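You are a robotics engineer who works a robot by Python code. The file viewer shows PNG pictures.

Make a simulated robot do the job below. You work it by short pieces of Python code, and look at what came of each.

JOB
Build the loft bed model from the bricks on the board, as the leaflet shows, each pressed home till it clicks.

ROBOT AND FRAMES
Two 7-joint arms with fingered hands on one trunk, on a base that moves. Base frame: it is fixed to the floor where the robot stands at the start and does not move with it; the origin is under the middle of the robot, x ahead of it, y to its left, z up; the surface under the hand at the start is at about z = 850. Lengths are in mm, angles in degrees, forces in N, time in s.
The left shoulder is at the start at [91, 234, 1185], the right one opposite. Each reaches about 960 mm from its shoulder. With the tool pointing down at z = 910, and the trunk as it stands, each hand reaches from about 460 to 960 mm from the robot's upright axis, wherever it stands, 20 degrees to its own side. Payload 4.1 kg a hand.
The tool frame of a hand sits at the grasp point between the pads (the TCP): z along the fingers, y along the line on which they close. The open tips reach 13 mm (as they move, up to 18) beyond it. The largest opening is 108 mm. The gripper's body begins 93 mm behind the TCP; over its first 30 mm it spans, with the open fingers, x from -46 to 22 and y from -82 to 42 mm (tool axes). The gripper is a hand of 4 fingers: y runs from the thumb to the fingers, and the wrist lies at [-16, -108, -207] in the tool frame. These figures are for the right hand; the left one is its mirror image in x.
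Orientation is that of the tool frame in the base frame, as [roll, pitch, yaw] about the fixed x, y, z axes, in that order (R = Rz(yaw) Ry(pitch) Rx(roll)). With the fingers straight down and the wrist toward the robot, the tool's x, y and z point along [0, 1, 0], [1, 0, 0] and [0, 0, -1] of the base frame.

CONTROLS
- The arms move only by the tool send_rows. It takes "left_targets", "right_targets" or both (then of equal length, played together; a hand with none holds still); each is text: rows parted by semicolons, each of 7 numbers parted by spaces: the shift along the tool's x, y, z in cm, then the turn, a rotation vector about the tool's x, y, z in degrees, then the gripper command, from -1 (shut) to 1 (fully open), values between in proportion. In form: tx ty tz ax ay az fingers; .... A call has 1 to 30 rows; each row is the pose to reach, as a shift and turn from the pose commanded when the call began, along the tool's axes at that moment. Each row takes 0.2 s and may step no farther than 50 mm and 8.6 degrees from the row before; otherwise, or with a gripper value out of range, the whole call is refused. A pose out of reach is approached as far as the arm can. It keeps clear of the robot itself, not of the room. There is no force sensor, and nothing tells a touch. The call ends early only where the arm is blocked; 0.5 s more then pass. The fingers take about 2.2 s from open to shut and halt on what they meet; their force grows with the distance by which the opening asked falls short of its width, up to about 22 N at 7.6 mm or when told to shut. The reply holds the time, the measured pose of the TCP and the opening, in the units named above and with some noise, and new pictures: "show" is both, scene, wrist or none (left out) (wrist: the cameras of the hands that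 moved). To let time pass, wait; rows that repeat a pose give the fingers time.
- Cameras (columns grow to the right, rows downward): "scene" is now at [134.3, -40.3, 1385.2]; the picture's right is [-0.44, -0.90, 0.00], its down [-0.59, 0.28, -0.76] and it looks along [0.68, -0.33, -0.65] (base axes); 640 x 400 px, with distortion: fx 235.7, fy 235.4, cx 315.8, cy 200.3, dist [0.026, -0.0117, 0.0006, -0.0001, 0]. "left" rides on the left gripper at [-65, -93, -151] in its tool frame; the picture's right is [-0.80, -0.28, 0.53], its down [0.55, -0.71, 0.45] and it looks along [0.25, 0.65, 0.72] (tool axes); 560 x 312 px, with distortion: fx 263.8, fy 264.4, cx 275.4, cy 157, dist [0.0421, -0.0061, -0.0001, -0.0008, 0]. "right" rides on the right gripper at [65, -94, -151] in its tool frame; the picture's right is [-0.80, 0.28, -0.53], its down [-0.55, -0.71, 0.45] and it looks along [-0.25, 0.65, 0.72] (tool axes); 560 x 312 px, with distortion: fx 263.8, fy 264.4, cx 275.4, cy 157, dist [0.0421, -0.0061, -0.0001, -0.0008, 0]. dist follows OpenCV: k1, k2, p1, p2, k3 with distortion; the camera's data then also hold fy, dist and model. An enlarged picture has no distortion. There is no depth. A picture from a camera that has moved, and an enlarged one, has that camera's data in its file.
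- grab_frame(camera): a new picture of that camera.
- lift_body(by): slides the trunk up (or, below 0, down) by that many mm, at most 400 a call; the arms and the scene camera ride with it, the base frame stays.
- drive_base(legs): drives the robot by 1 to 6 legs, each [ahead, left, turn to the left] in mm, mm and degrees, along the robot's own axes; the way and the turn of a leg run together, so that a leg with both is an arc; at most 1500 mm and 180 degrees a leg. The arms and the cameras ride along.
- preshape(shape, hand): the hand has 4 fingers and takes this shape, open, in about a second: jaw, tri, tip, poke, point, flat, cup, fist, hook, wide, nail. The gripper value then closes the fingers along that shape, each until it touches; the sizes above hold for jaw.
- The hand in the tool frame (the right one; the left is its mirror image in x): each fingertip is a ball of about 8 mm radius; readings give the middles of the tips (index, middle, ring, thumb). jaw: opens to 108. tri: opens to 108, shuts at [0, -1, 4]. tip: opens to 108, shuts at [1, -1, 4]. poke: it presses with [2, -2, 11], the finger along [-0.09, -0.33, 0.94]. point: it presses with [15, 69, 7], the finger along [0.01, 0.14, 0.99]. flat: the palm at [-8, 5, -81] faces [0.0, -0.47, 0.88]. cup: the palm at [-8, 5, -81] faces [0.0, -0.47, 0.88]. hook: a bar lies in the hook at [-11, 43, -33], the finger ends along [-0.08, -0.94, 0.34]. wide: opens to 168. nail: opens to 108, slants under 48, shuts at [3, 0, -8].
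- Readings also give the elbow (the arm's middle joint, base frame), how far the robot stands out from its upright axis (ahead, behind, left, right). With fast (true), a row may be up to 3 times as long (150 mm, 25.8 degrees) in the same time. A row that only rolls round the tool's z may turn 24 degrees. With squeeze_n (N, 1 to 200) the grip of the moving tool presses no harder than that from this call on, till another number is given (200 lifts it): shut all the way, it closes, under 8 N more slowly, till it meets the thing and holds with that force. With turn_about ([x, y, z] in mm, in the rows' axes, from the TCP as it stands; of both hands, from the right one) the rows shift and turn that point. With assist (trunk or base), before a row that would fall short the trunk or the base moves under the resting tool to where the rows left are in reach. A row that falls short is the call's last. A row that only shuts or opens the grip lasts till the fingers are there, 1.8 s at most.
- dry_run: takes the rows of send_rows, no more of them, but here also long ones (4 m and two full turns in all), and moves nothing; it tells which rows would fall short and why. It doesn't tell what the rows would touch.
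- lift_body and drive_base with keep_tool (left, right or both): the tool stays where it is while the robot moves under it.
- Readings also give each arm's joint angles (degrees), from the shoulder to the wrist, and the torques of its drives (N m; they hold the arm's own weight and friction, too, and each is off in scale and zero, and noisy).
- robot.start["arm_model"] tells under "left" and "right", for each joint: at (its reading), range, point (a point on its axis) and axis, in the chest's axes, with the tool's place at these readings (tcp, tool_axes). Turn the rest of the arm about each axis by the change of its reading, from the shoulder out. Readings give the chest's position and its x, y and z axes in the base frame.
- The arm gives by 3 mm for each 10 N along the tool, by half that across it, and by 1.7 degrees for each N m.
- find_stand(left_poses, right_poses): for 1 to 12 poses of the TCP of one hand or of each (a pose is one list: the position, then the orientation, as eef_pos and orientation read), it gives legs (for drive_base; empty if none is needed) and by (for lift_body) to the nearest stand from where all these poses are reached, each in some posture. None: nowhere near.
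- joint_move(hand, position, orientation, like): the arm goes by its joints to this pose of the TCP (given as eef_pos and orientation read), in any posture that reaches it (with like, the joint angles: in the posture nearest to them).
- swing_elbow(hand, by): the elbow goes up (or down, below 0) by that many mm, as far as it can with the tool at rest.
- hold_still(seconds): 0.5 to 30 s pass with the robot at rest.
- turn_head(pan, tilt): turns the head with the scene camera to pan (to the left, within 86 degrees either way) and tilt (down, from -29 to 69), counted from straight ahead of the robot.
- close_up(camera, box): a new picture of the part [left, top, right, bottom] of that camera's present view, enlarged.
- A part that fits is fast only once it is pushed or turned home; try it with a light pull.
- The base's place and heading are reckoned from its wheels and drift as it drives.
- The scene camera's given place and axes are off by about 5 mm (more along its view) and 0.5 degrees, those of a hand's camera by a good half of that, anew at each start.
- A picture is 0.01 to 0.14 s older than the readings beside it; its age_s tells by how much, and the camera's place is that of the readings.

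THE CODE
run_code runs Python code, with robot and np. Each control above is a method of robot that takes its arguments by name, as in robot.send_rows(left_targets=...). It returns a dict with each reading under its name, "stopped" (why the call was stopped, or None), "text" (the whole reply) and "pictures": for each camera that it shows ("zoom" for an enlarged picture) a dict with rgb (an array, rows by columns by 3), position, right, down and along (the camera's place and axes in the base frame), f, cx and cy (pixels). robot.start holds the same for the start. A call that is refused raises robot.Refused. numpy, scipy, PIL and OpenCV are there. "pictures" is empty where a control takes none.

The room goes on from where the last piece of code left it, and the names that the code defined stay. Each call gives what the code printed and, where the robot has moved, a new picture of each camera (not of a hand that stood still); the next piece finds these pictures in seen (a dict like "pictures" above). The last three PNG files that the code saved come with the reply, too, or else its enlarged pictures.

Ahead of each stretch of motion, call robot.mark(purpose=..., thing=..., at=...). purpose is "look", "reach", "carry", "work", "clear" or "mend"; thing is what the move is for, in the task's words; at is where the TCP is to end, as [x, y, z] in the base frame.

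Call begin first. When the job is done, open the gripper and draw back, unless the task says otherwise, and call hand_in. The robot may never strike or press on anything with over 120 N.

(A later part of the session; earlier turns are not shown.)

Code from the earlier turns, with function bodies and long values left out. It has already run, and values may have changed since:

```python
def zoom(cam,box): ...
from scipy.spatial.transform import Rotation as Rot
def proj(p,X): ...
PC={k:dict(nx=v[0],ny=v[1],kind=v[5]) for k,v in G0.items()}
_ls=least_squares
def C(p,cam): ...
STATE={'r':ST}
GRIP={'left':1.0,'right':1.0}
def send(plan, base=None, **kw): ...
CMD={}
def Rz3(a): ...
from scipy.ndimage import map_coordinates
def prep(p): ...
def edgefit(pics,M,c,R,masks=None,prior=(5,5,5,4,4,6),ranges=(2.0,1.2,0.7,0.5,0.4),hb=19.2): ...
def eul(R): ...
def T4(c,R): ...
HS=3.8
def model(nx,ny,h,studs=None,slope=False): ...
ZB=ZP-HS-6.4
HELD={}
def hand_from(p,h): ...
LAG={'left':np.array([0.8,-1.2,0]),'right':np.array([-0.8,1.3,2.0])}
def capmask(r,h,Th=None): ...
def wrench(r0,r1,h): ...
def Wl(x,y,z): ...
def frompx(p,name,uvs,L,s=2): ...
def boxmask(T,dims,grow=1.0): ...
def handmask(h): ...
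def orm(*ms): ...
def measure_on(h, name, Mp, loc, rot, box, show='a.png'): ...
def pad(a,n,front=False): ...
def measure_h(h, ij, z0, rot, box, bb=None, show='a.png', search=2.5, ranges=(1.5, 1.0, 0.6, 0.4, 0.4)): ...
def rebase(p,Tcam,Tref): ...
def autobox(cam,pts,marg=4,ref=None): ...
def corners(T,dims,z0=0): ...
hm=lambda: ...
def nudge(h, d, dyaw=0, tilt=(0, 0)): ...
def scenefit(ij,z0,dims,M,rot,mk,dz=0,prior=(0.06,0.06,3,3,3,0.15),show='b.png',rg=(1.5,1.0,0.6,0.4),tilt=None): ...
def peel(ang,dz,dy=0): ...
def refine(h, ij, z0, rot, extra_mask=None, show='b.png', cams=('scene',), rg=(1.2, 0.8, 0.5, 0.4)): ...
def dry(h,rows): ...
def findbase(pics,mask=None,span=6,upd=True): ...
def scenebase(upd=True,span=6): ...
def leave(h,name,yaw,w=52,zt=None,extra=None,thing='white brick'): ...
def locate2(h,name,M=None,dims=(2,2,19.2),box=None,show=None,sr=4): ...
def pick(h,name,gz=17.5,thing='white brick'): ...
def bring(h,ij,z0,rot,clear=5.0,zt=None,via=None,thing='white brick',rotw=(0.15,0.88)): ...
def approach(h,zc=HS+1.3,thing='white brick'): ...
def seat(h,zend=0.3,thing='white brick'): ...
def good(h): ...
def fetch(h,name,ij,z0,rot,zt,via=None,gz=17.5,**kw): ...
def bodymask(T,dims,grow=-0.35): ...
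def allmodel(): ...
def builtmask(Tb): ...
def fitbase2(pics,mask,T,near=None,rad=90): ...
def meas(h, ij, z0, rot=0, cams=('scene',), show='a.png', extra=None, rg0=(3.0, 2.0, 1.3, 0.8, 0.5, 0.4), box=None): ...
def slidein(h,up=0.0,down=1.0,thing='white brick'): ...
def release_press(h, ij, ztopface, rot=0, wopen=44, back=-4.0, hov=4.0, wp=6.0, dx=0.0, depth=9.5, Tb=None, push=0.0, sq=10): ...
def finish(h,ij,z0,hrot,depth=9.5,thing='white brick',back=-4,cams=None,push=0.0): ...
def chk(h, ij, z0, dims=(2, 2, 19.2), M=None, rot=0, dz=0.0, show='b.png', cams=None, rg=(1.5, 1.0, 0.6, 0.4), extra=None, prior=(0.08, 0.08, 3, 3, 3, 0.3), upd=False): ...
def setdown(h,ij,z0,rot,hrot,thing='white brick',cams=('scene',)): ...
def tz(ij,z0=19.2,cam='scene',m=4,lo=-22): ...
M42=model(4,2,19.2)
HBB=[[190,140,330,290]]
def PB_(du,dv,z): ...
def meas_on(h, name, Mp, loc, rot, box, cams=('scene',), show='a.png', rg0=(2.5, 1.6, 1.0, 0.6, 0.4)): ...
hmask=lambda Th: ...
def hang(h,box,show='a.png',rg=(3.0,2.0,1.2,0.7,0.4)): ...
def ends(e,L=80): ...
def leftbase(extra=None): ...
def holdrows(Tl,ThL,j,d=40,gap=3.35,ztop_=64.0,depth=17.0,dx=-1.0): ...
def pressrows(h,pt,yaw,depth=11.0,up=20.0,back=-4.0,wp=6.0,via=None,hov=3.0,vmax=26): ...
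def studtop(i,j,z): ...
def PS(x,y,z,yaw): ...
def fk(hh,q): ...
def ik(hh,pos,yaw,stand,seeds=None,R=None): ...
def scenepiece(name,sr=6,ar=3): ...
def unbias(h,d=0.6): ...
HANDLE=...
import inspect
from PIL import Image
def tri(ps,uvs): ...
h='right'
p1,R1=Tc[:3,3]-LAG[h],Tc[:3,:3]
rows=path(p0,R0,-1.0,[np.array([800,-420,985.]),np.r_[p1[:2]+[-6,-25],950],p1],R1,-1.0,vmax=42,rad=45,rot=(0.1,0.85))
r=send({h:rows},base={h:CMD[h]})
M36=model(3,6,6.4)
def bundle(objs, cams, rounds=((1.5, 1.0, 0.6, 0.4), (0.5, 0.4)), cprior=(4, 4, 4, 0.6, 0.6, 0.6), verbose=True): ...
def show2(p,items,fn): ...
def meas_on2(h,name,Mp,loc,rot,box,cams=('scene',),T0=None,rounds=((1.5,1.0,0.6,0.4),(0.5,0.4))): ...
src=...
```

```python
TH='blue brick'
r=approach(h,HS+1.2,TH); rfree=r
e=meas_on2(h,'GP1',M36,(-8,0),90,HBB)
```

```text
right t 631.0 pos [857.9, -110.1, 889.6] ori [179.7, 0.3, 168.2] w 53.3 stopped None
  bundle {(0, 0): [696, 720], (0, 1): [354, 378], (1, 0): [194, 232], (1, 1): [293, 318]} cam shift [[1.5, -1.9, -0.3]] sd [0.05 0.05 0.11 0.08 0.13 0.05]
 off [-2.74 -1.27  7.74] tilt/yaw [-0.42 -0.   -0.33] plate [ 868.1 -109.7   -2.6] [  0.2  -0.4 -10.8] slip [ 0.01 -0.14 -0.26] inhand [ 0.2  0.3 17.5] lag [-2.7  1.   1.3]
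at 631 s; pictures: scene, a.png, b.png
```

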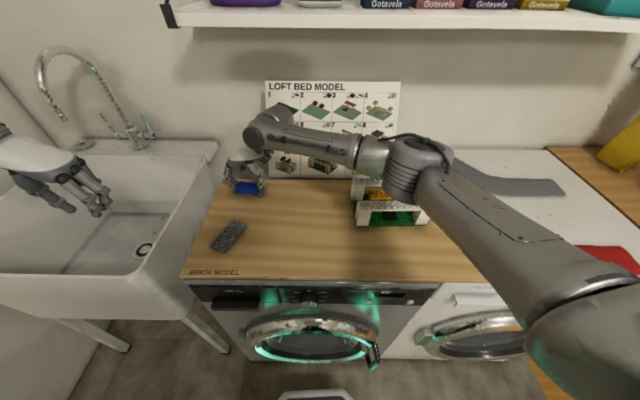

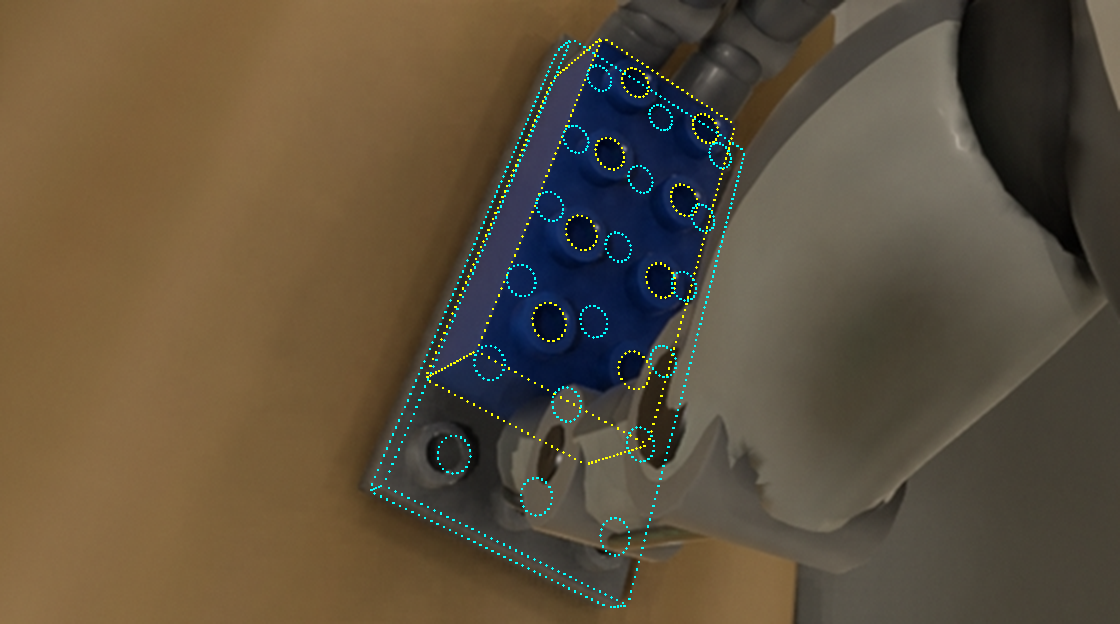

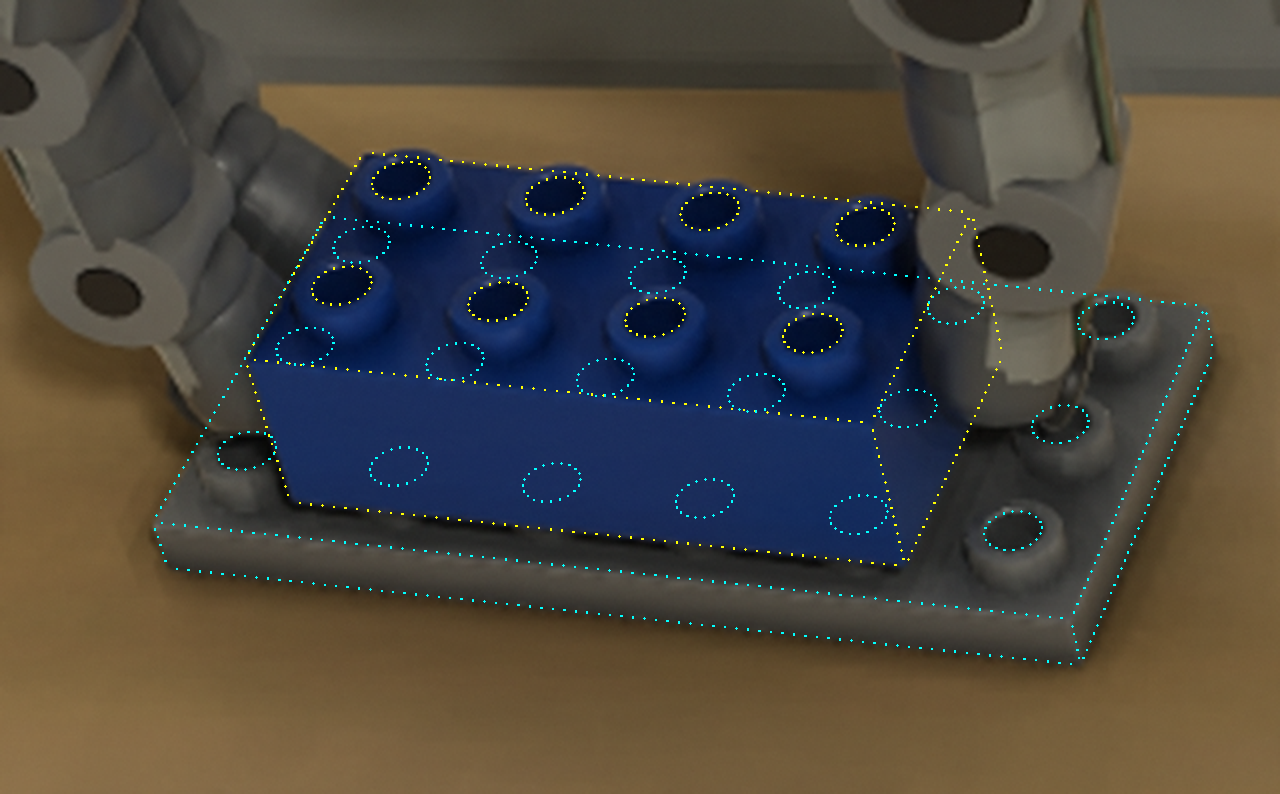

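```python
def score(pp,M,T,mask,hb):
    # edge strength along the projected outline, without fitting
    tot=0;n=0
    for p in pp:
        W=M[:,:3]@T[:3,:3].T+T[:3,3]; v=p['position']-W; v/=np.linalg.norm(v,axis=1)[:,None]; R=T[:3,:3]
        vis=(((M[:,6:9]@R.T)*v).sum(1)>0.05)|(((M[:,9:12]@R.T)*v).sum(1)>0.05); uv=proj(p,W); hh,w=p['rgb'].shape[:2]
        vis&=(uv[:,0]>6)&(uv[:,0]<w-6)&(uv[:,1]>6)&(uv[:,1]<hh-6); vis&=~mask(p,W)
        tu=proj(p,W+0.1*M[:,3:6]@R.T)-uv; tu/=np.linalg.norm(tu,axis=1)[:,None]+1e-9; nu=np.c_[tu[:,1],-tu[:,0]]; g=prep(p); a_,b_=(uv+nu)[vis],(uv-nu)[vis]
        G=np.stack([map_coordinates(g[...,k],[a_[:,1],a_[:,0]],order=1)-map_coordinates(g[...,k],[b_[:,1],b_[:,0]],order=1) for k in range(3)],-1)
        tot+=np.minimum(np.linalg.norm(G,axis=1),0.3).sum(); n+=vis.sum()
    return tot/max(n,1)
def multifit(pp,M,T,mask,hb,starts,rg=(2.0,1.2,0.7,0.4),prior=(3,3,3,0.5,0.5,1.5)):
    best=None
    for d in starts:
        try: F=edgefit(pp,M,T[:3,3]+d,T[:3,:3],[mask]*len(pp),ranges=rg,hb=hb,prior=prior)
        except Exception: continue
        if best is None or F['inl']>best['inl']: best=F
    return T4(best['c'],best['R']),best
def cross5(p,s=3): return [du*p['right']+dv*p['down'] for du,dv in ((0,0),(s,0),(-s,0),(0,s),(0,-s))]
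def meas_on2(h,name,Mp,loc,rot,box,cams=('scene',),rounds=((0.7,0.5,0.4),(0.5,0.4))):
    H=HELD[h]; P=PC[name]; r=STATE['r']; dP=(P['nx'],P['ny'],6.4); TP=T4([P['x'],P['y'],ZB],Rz3(P['a']))
    ps=[C(zoom(h,b),h) for b in box]; Th=hand_from(ps[0],h); T0=Th@H['T']
    ref=C(robot.grab_frame(camera=h)['pictures'][h],h); G=[ps+[C(zoom(h,autobox(h,corners(TP,dP),4,ref)),h)]]
    for cam in cams:
        ref=C(robot.grab_frame(camera=cam)['pictures'][cam],cam)
        G.append([C(zoom(cam,autobox(cam,np.vstack([corners(TP,dP),corners(T0,H['dims'])]),2,ref)),cam)])
    mk=capmask(r,h,Th); hb=H['dims'][2]; F=edgefit(ps,H['M'],T0[:3,3],T0[:3,:3],[mk]*len(ps),ranges=(2.5,1.6,1.0,0.6,0.4),hb=hb); Tp=T4(F['c'],F['R'])
    s=G[1][0]; Tbs,_=multifit(G[1],H['M'],Tp,mk,hb,cross5(s)); Tls,_=multifit(G[1],Mp,TP,orm(mk,boxmask(Tbs,H['dims'])),6.4,cross5(s))
    Tl0=T4(Tls[:3,3]-Tbs[:3,3]+Tp[:3,3],Rz3(eul(Tls[:3,:3])[2])); v=Tp[:3,3]-s['position']; v/=np.linalg.norm(v); m2=orm(mk,boxmask(Tp,H['dims']))
    ts=np.arange(-8,8.01,0.25); sc=[score(G[0],Mp,T4(Tl0[:3,3]+t*v,Tl0[:3,:3]),m2,6.4) for t in ts]; t=ts[int(np.argmax(sc))]; Tl0[:3,3]+=t*v
    objs=[dict(M=H['M'],T=Tp,hb=hb,mask=lambda Tk:mk),dict(M=Mp,T=Tl0,hb=6.4,mask=lambda Tk:orm(mk,boxmask(Tk[0],H['dims'])),prior=(3,3,2,0.5,0.5,2))]
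    (Tj,Tl),Dc=bundle(objs,G,rounds)
    Tn=np.linalg.inv(Th)@Tp; slip=Tn[:3,3]-H['T'][:3,3]; H['T']=Tn
    Ei=np.linalg.inv(Tl@T4(np.r_[loc,6.4],np.eye(3))); E=Ei@Tj; err=np.r_[E[:3,3],eul(E[:3,:3]@Rz3(-rot))]
    P.update(x=Tl[0,3],y=Tl[1,3],a=eul(Tl[:3,:3])[2])
    print(' off',err[:3].round(2),'tilt/yaw',err[3:].round(2),'plate',(Tl[:3,3]-[0,0,ZB]).round(1),eul(Tl[:3,:3]).round(1),'t',t,'slip',slip.round(2),'inhand',Tn[:3,3].round(1),'lag',(Th[:3,3]-CMD[h][0]).round(1))
    show2(G[0][-1],[(H['M'],Tj),(Mp,Tl)],'a.png'); show2(G[-1][0],[(H['M'],Dc[-1]@Tj),(Mp,Dc[-1]@Tl)],'b.png')
    H.update(Tp=Tj,Td=Tl@T4(np.r_[loc,6.4],Rz3(rot)),err=err,Tb=Tl,F=F,ps=ps,Th=Th,slip=slip,Tl=Tl); return err
PC['GP1'].update(x=866.4,y=-112.0)
e=meas_on2(h,'GP1',M36,(-8,0),90,HBB)
```

```text
bundle {(0, 0): [694, 720], (0, 1): [354, 378], (1, 0): [343, 406], (1, 1): [275, 317]} cam shift [[1.7, -2.2, -0.2]] sd [0.04 0.05 0.1  0.08 0.14 0.04]
 off [-0.26 -0.22  5.31] tilt/yaw [-0.32  0.14 -0.35] plate [ 865.6 -110.    -0.4] [  0.3  -0.5 -10.7] t -3.75 slip [ 0.01 -0.02 -0.02] inhand [ 0.2  0.3 17.4] lag [-2.7  1.   1.3]
at 631 s; pictures: a.png, b.png
```

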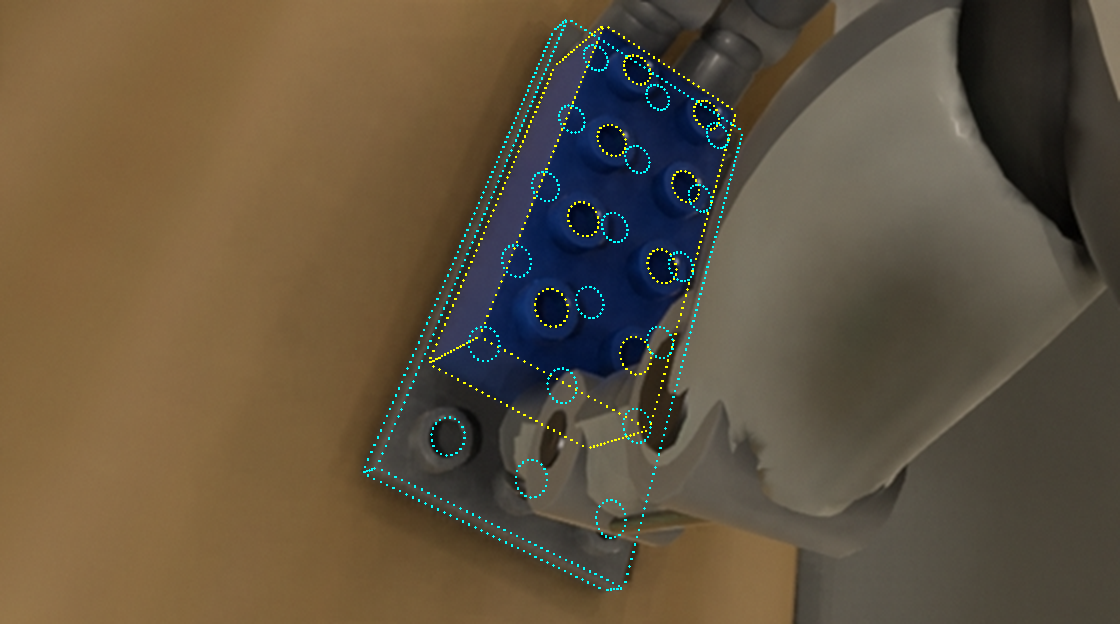

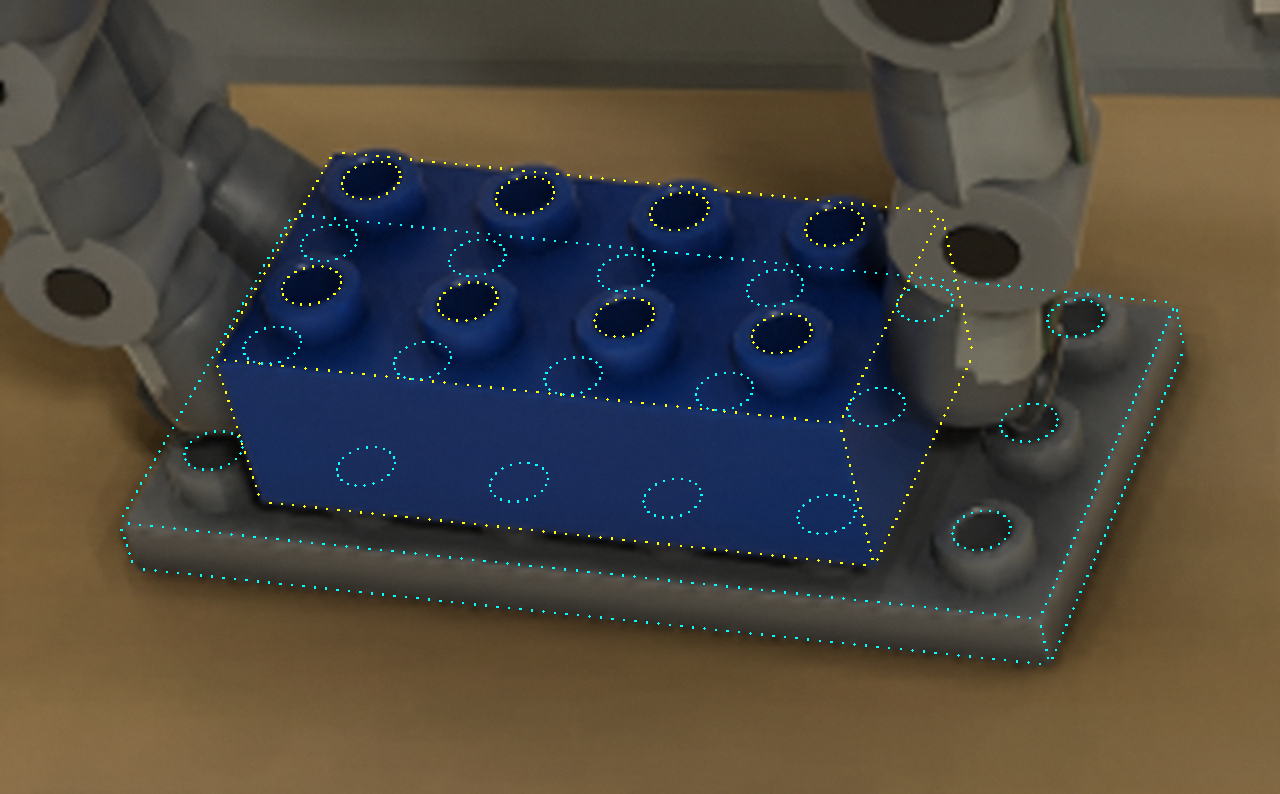

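```python
r=seat(h,1.0,TH)
e=meas_on2(h,'GP1',M36,(-8,0),90,HBB); print(wrench(rfree,r,h)[0].round(1))
```

```text
right t 631.9 pos [857.9, -110.3, 887.9] ori [179.7, 0.8, 168.7] w 53.3 stopped None
  bundle {(0, 0): [642, 726], (0, 1): [357, 380], (1, 0): [272, 348], (1, 1): [272, 306]} cam shift [[1.4, -1.4, -0.9]] sd [0.05 0.05 0.13 0.09 0.18 0.05]
 off [-1.79 -1.01  4.84] tilt/yaw [-0.31  1.45 -0.21] plate [ 867.  -111.3   -0.4] [  0.2   0.6 -10.3] t -1.0 slip [ 1.56 -1.2  -1.75] inhand [ 1.8 -0.9 15.7] lag [-1.7 -0.4  4. ]
[-0.1 -0.7  4.1  0.   0.   0.1]
at 632 s; pictures: scene, a.png, b.png
```

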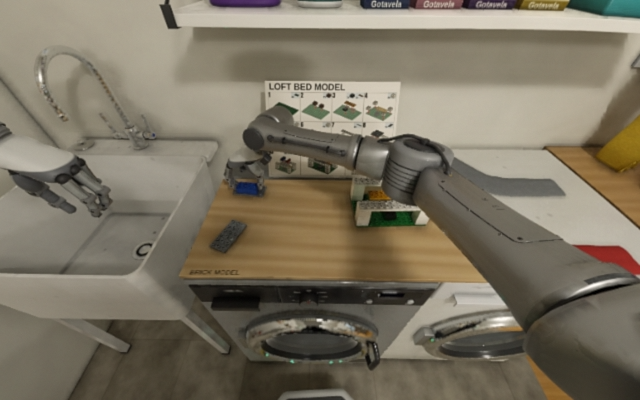

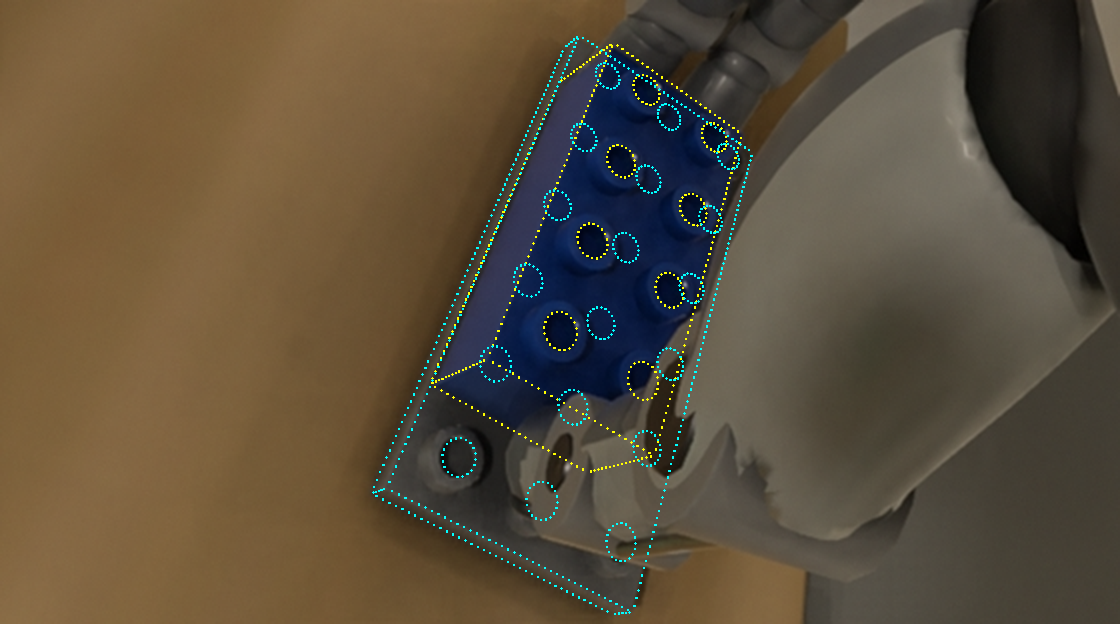

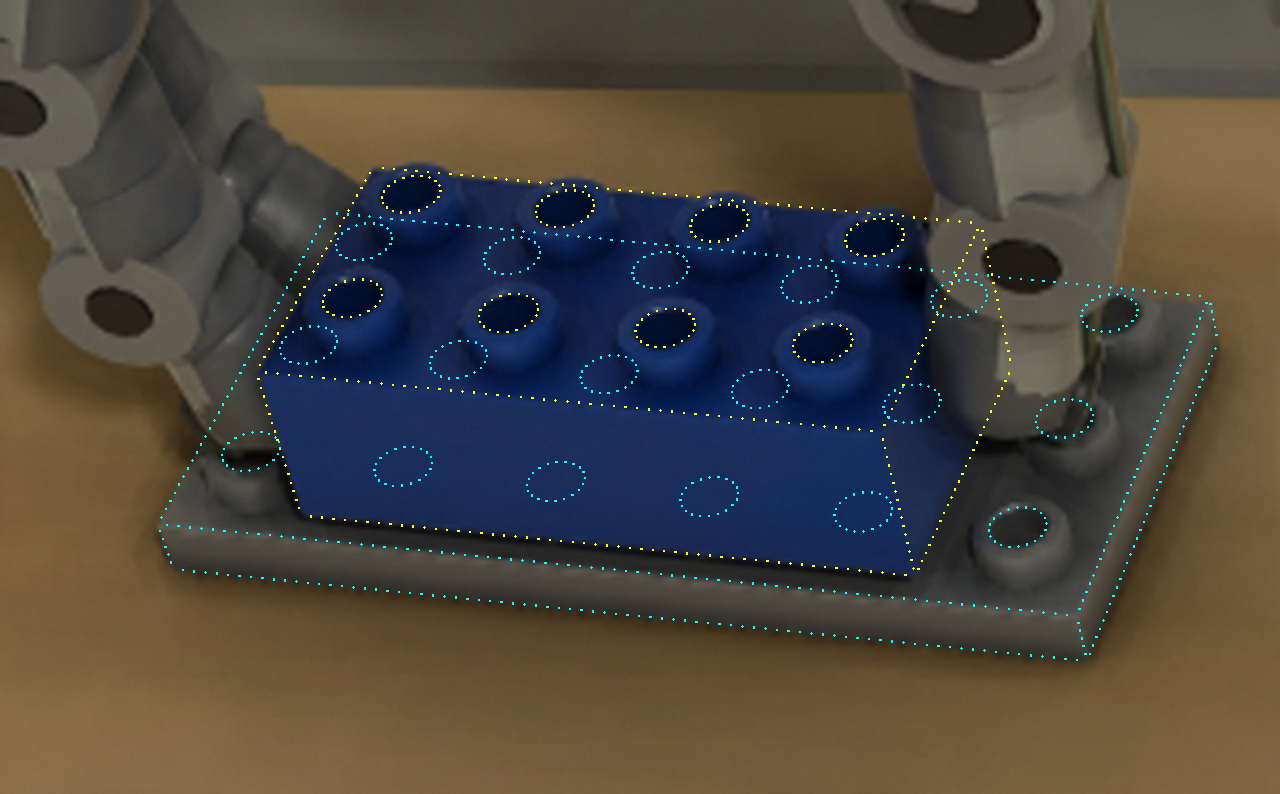

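```python
src=inspect.getsource(meas_on2).replace("ranges=(2.5,1.6,1.0,0.6,0.4),hb=hb)","ranges=rg0,hb=hb,prior=(1,1,1,1,1,1))").replace("rounds=((0.7","rg0=(1.0,0.7,0.5,0.4),rounds=((0.7")
MSRC=src; exec(src)
HELD[h]['T']=T4([0.2,0.3,17.3],Rot.from_euler('xyz',[-179.3,-0.28,89.13],degrees=True).as_matrix())
e=meas_on2(h,'GP1',M36,(-8,0),90,HBB)
```

```text
bundle {(0, 0): [684, 717], (0, 1): [356, 381], (1, 0): [290, 354], (1, 1): [260, 305]} cam shift [[0.7, -1.5, -0.7]] sd [0.04 0.05 0.11 0.09 0.17 0.04]
 off [-0.18 -0.21  3.37] tilt/yaw [-0.3   0.67 -0.21] plate [ 867.  -111.2    0.1] [  0.4  -0.8 -10.3] t -4.0 slip [ 0.03  0.   -0.01] inhand [ 0.2  0.3 17.3] lag [-1.7 -0.4  4. ]
at 632 s; pictures: a.png, b.png
```

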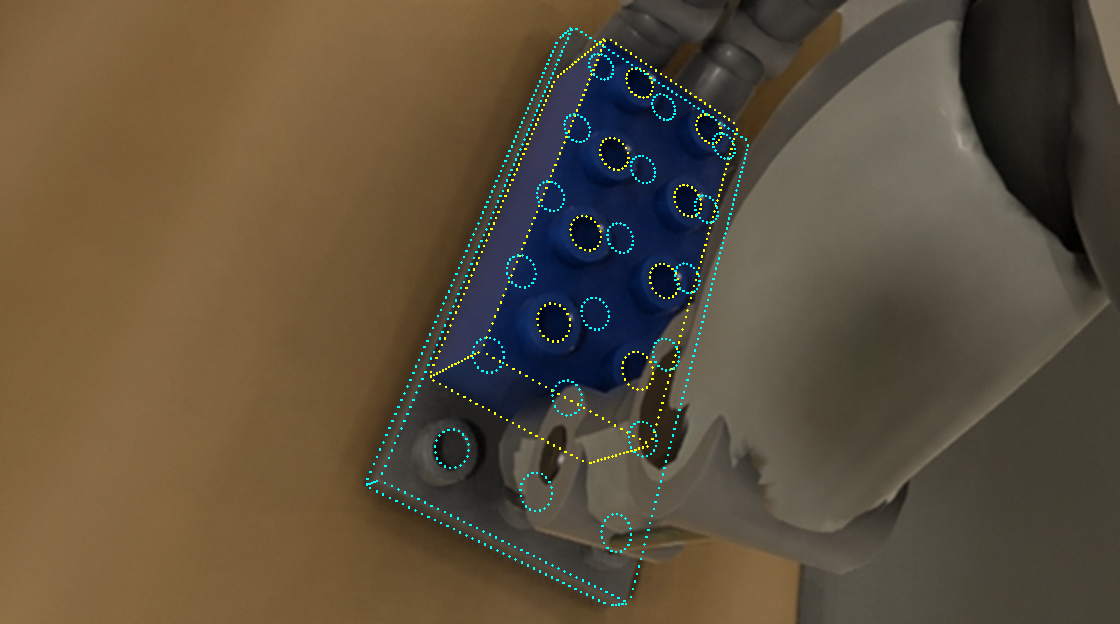

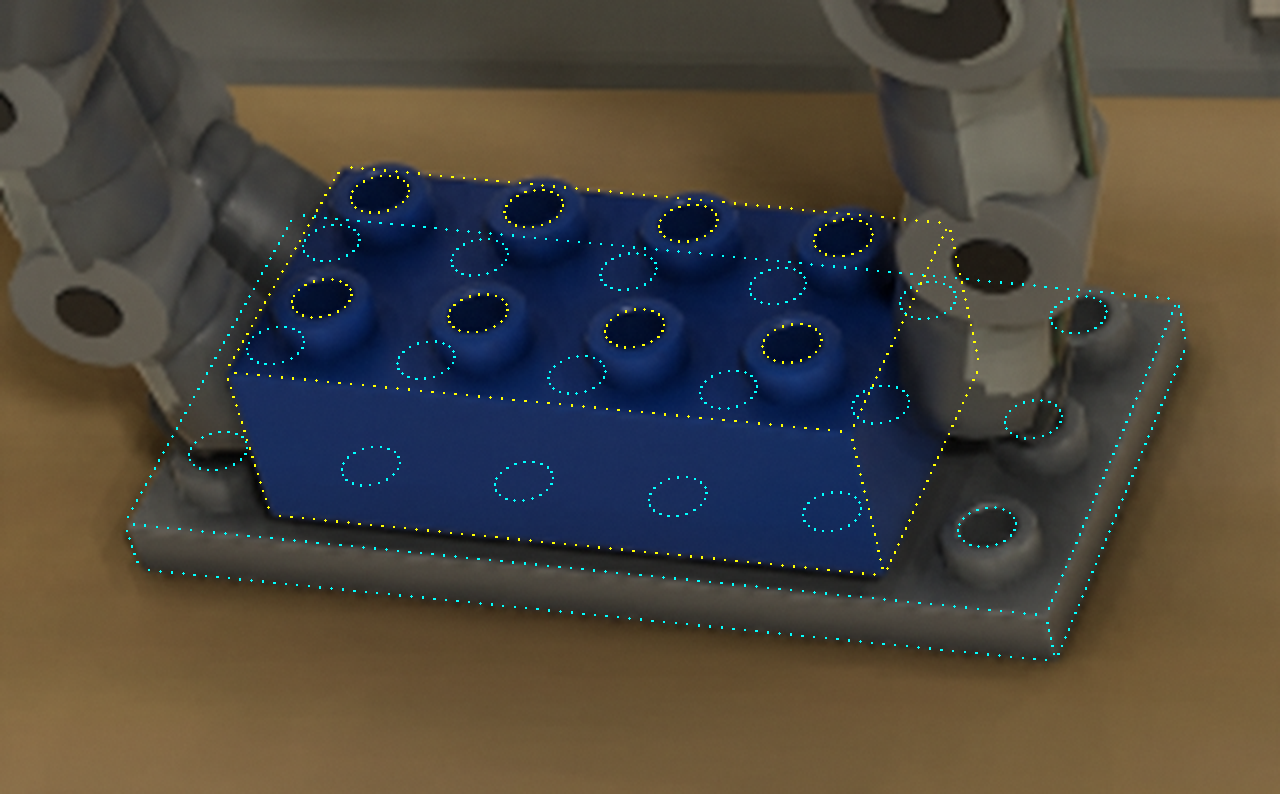

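```python
def push(h,d,thing,n=2):
    p0,R0=CMD[h]; rows=[(p0-[0,0,d*(k+1)/n],R0,GRIP[h]) for k in range(n)]
    robot.mark(purpose='work',thing=thing,at=(rows[-1][0]+LAG[h]).tolist()); return send({h:rows},base={h:CMD[h]})
r=push(h,7,TH)
e=meas_on2(h,'GP1',M36,(-8,0),90,HBB); print(wrench(rfree,r,h)[0].round(1),r['right_fingertips'])
```

```text
right t 632.6 pos [858.2, -110.1, 886.1] ori [179.5, 0.9, 168.7] w 53.3 stopped None
  bundle {(0, 0): [666, 735], (0, 1): [346, 374], (1, 0): [255, 341], (1, 1): [267, 285]} cam shift [[1.6, -0.8, 0.4]] sd [0.05 0.05 0.13 0.09 0.19 0.05]
 off [-1.83 -1.02  4.43] tilt/yaw [-0.19  1.69 -0.23] plate [ 866.8 -111.7   -1.9] [  0.3   0.6 -10.3] t -0.25 slip [ 1.29 -0.99 -1.81] inhand [ 1.5 -0.7 15.5] lag [-1.9 -0.6  8.3]
[-1.  -2.9 16.3  0.2 -0.   0. ] [[9.5, 35.0, 4.0], [-9.4, 34.5, 3.6], [-27.9, -5.1, -71.5], [-4.5, -37.9, 2.6]]
at 633 s; pictures: scene, a.png, b.png
```

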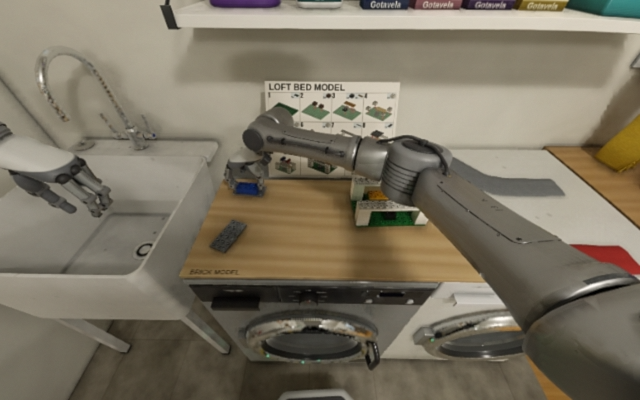

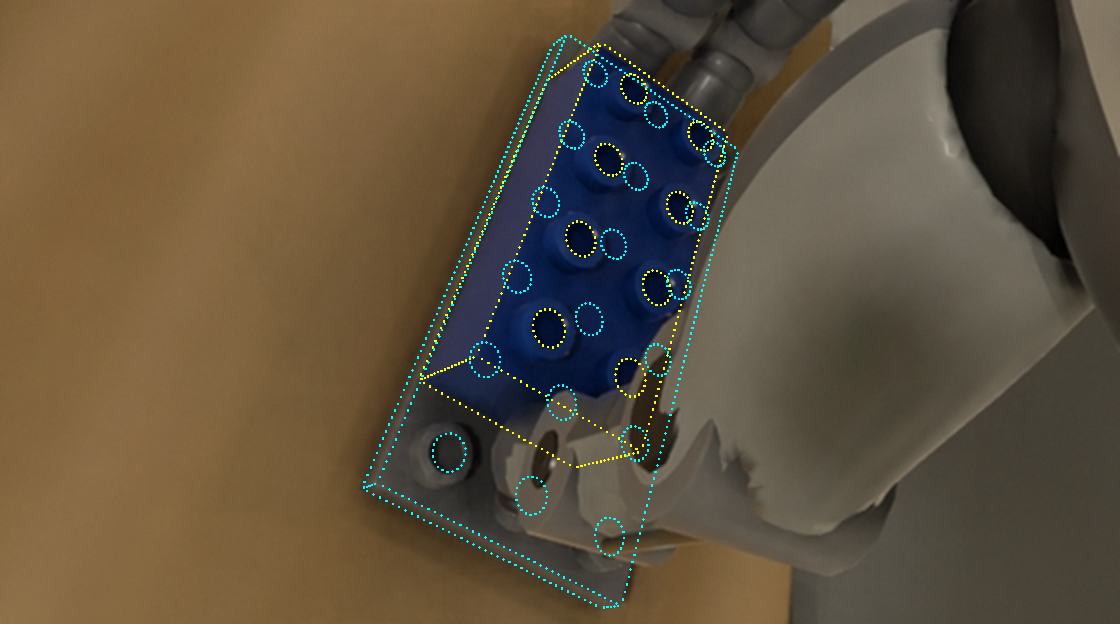

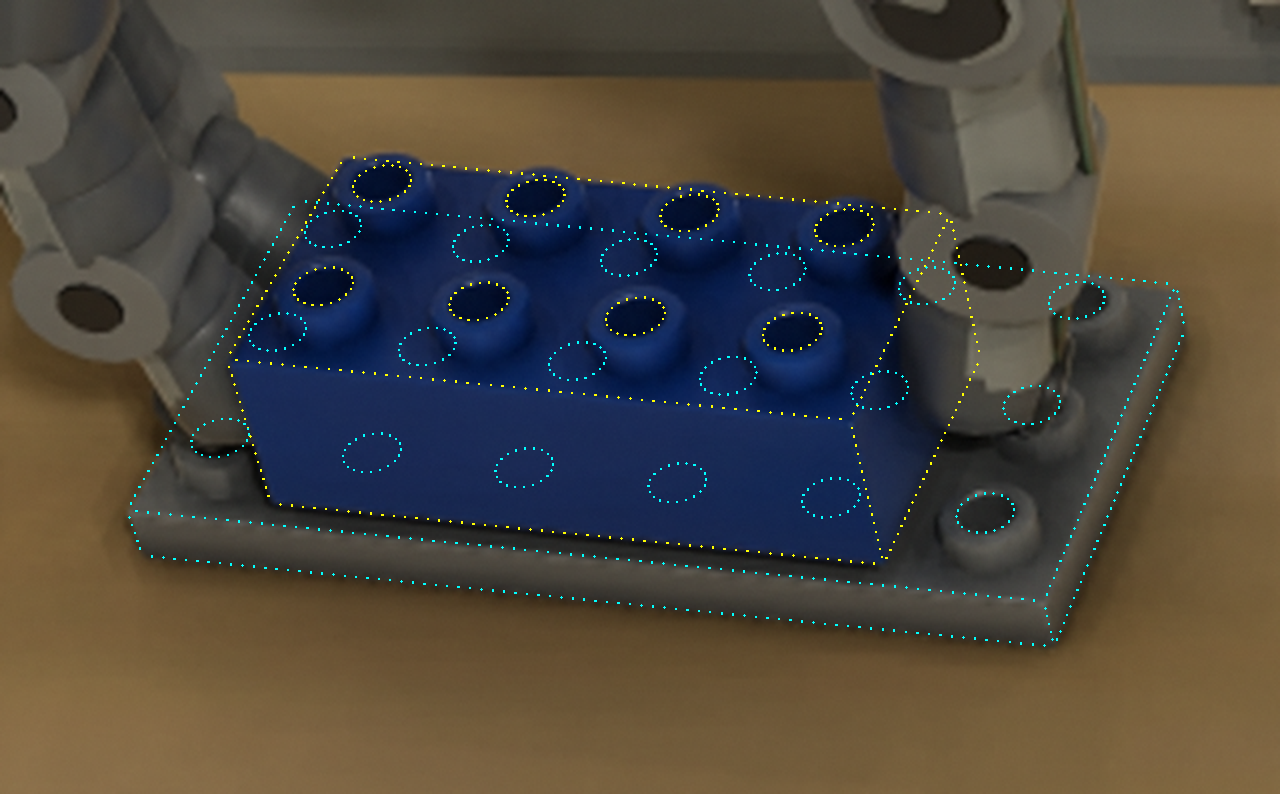

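```python
M42t=M42[M42[:,2]>0.5]
HELD[h]['M']=M42t
HELD[h]['T']=T4([0.2,0.3,16.8],Rot.from_euler('xyz',[-179.3,-0.28,89.13],degrees=True).as_matrix())
r=push(h,3,TH,1)
e=meas_on2(h,'GP1',M36,(-8,0),90,HBB); print(wrench(rfree,r,h)[0].round(1),r['right_fingertips'])
```

```text
right t 633.2 pos [858.1, -109.6, 885.6] ori [179.5, 1.0, 168.7] w 53.9 stopped None
  bundle {(0, 0): [566, 584], (0, 1): [269, 301], (1, 0): [284, 342], (1, 1): [265, 287]} cam shift [[2.2, -1.7, -0.5]] sd [0.07 0.06 0.14 0.09 0.19 0.05]
 off [-0.55 -0.3   3.11] tilt/yaw [ 0.01  1.72 -0.18] plate [ 866.4 -110.9   -1. ] [  0.4  -0.6 -10.2] t -2.75 slip [ 0.27 -0.33 -0.56] inhand [ 0.5 -0.  16.2] lag [-2.4  0.2 11.5]
[-1.2 -2.4 20.9  0.2  0.   0. ] [[9.5, 35.0, 4.0], [-9.4, 34.5, 3.6], [-27.9, -5.1, -71.5], [-4.5, -37.9, 2.6]]
at 633 s; pictures: scene, a.png, b.png
```

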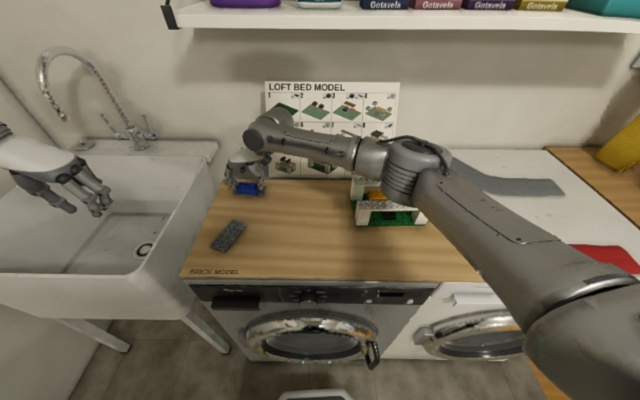

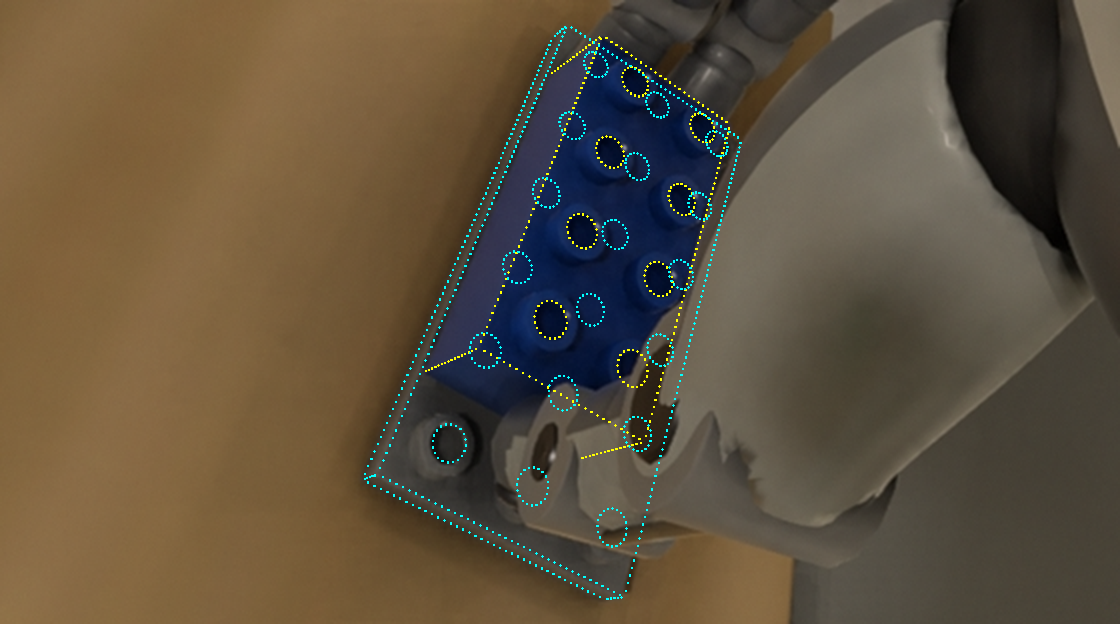

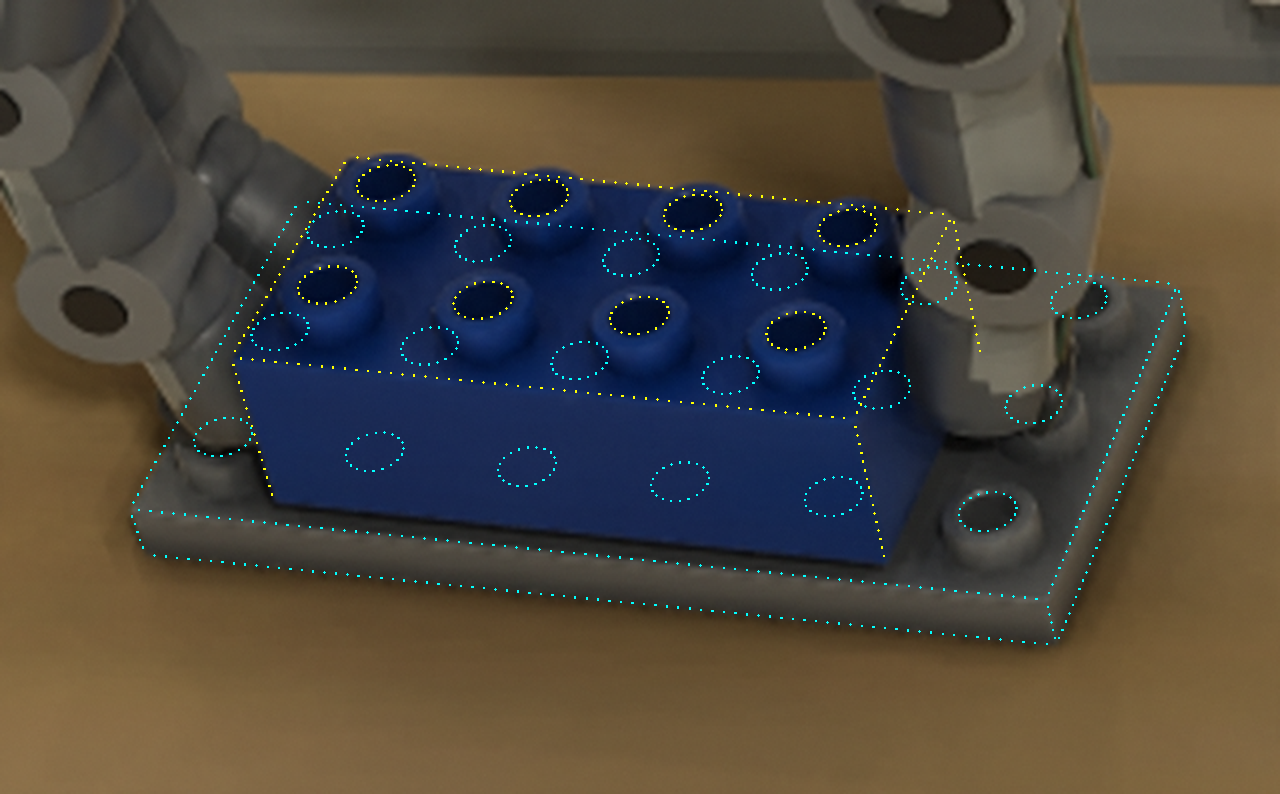

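```python
H=HELD[h]; Tbp=np.linalg.inv(H['Tp'])@H['Tl']
p0,R0=CMD[h]; rows=[(p0+[0,0,z],R0,-1.0) for z in (5,11,16,21,24)]
robot.mark(purpose='carry',thing='grey plate',at=(rows[-1][0]+LAG[h]).tolist()); r=send({h:rows},base={h:CMD[h]})
print(wrench(rfree,r,h)[0].round(1))
z=zoom('scene',[225,165,275,205]); Image.fromarray(z['rgb']).resize((1280,794),Image.LANCZOS).save('a.png')
```

```text
right t 634.7 pos [858.1, -110.2, 900.1] ori [179.3, 0.5, 168.7] w 53.3 stopped None
[ 0.5 -0.1 -0.5  0.1  0.1  0.1]
at 635 s; pictures: scene, right, a.png
```

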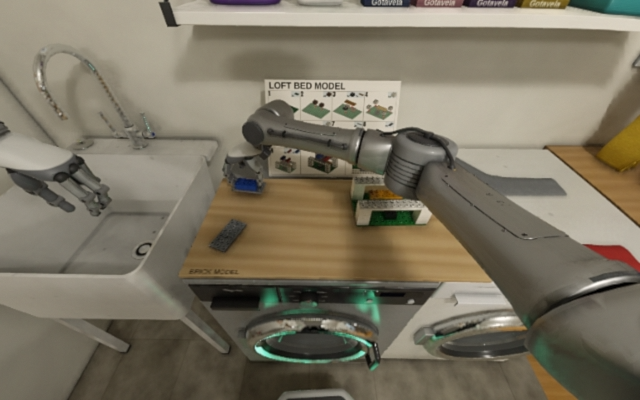

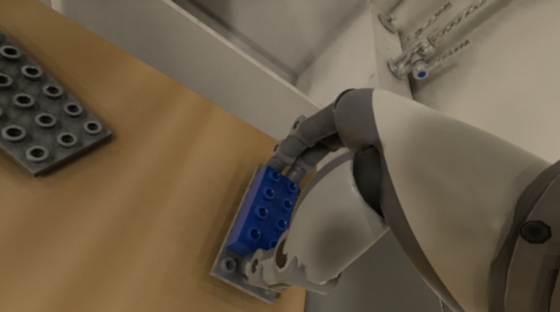

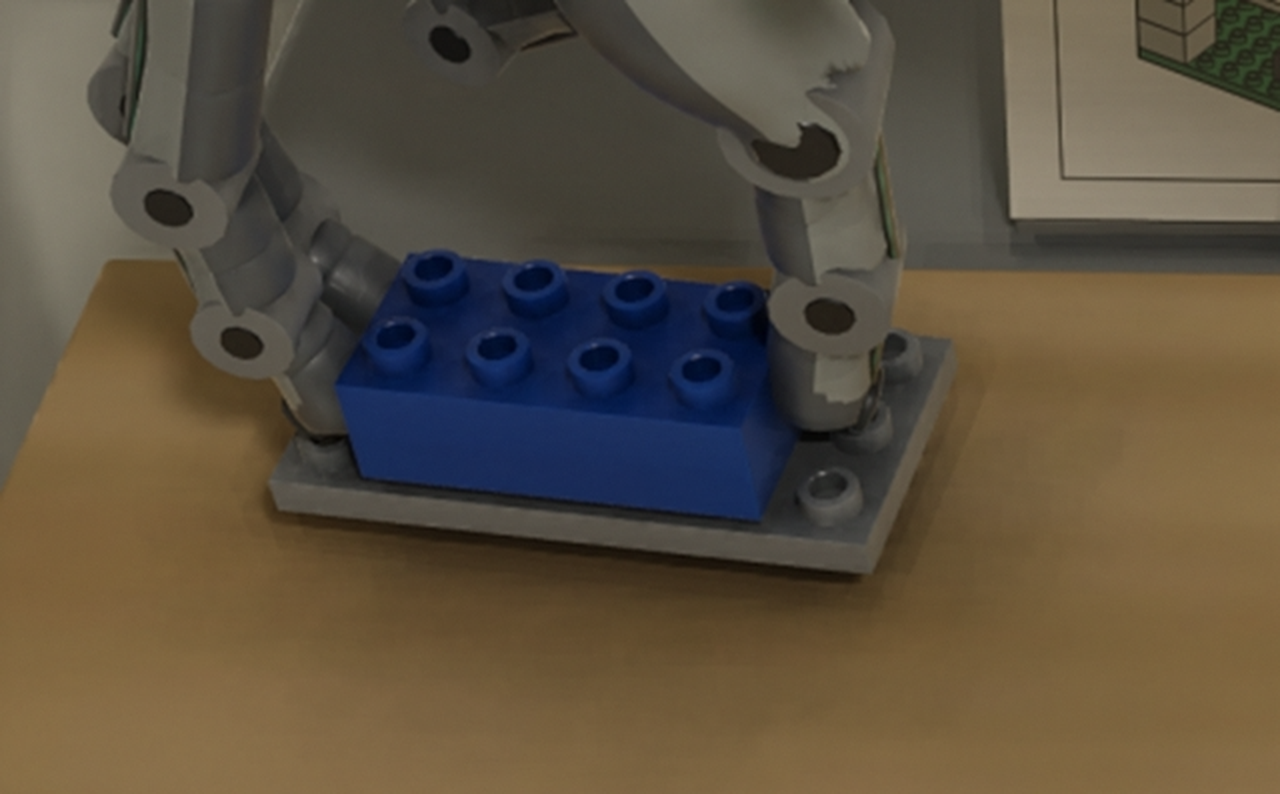

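```python
M63=model(6,3,6.4)
def tfM(M,T):
    N=M.copy(); R=T[:3,:3]; N[:,:3]=M[:,:3]@R.T+T[:3,3]
    for k in (3,6,9): N[:,k:k+3]=M[:,k:k+3]@R.T
    return N
def hang2(h,box=HBB):
    H=HELD[h]; r=STATE['r']; ps=[C(zoom(h,b),h) for b in box]; Th=hand_from(ps[0],h); Tb=Th@HANDLE['T']; Tp=Th@H['T']
    ref=C(robot.grab_frame(camera=h)['pictures'][h],h); G=[ps+[C(zoom(h,autobox(h,corners(Tp,H['dims']),4,ref)),h)]]
    ref=C(robot.grab_frame(camera='scene')['pictures']['scene'],'scene'); G.append([C(zoom('scene',autobox('scene',np.vstack([corners(Tp,H['dims']),corners(Tb,HANDLE['dims'])]),2,ref)),'scene')])
    mk=capmask(r,h,Th)
    objs=[dict(M=HANDLE['M'],T=Tb,hb=19.2,mask=lambda Tk:mk),dict(M=H['M'],T=Tp,hb=6.4,mask=lambda Tk:orm(mk,boxmask(Tk[0],HANDLE['dims'])))]
    (Tb,Tp),Dc=bundle(objs,G,((1.2,0.8,0.5,0.4),(0.5,0.4)))
    HANDLE['T']=np.linalg.inv(Th)@Tb; H['T']=np.linalg.inv(Th)@Tp; E=np.linalg.inv(Tp)@Tb
    print(' plate',(Tp[:3,3]-[0,0,ZB]).round(1),eul(Tp[:3,:3]).round(2),'handle on plate',E[:3,3].round(2),eul(E[:3,:3]).round(2),'inhand',HANDLE['T'][:3,3].round(1))
    show2(G[0][-1],[(HANDLE['M'],Tb),(H['M'],Tp)],'a.png'); show2(G[-1][0],[(HANDLE['M'],Dc[-1]@Tb),(H['M'],Dc[-1]@Tp)],'b.png')
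HANDLE=dict(T=H['T'].copy(),M=M42t,dims=(4,2,19.2),name='BLUE'); HANDLE['T'][:3,3]=[0.3,0.2,16.6]
HELD[h]=dict(T=HANDLE['T']@T4([0,-8,-9.1],Rot.from_euler('x',-1.0,degrees=True).as_matrix()),M=M63,dims=(6,3,6.4),name='GP1')
hang2(h); hang2(h)
```

```text
bundle {(0, 0): [555, 578], (0, 1): [258, 304], (1, 0): [333, 344], (1, 1): [289, 301]} cam shift [[1.0, -1.0, -1.5]] sd [0.06 0.05 0.11 0.08 0.14 0.04]
 plate [ 867.4 -111.7   13.2] [-1.05 -0.41 79.26] handle on plate [-0.08  8.14  9.41] [ 0.48 -0.17 -0.01] inhand [-0.  -0.2 17.3]
  bundle {(0, 0): [548, 577], (0, 1): [254, 302], (1, 0): [334, 342], (1, 1): [291, 302]} cam shift [[1.0, -1.0, -1.5]] sd [0.06 0.05 0.11 0.08 0.15 0.04]
 plate [ 867.4 -111.7   13.2] [-1.05 -0.39 79.24] handle on plate [-0.04  8.11  9.38] [ 0.44 -0.23  0.02] inhand [-0.1 -0.1 17.3]
at 635 s; pictures: a.png, b.png
```

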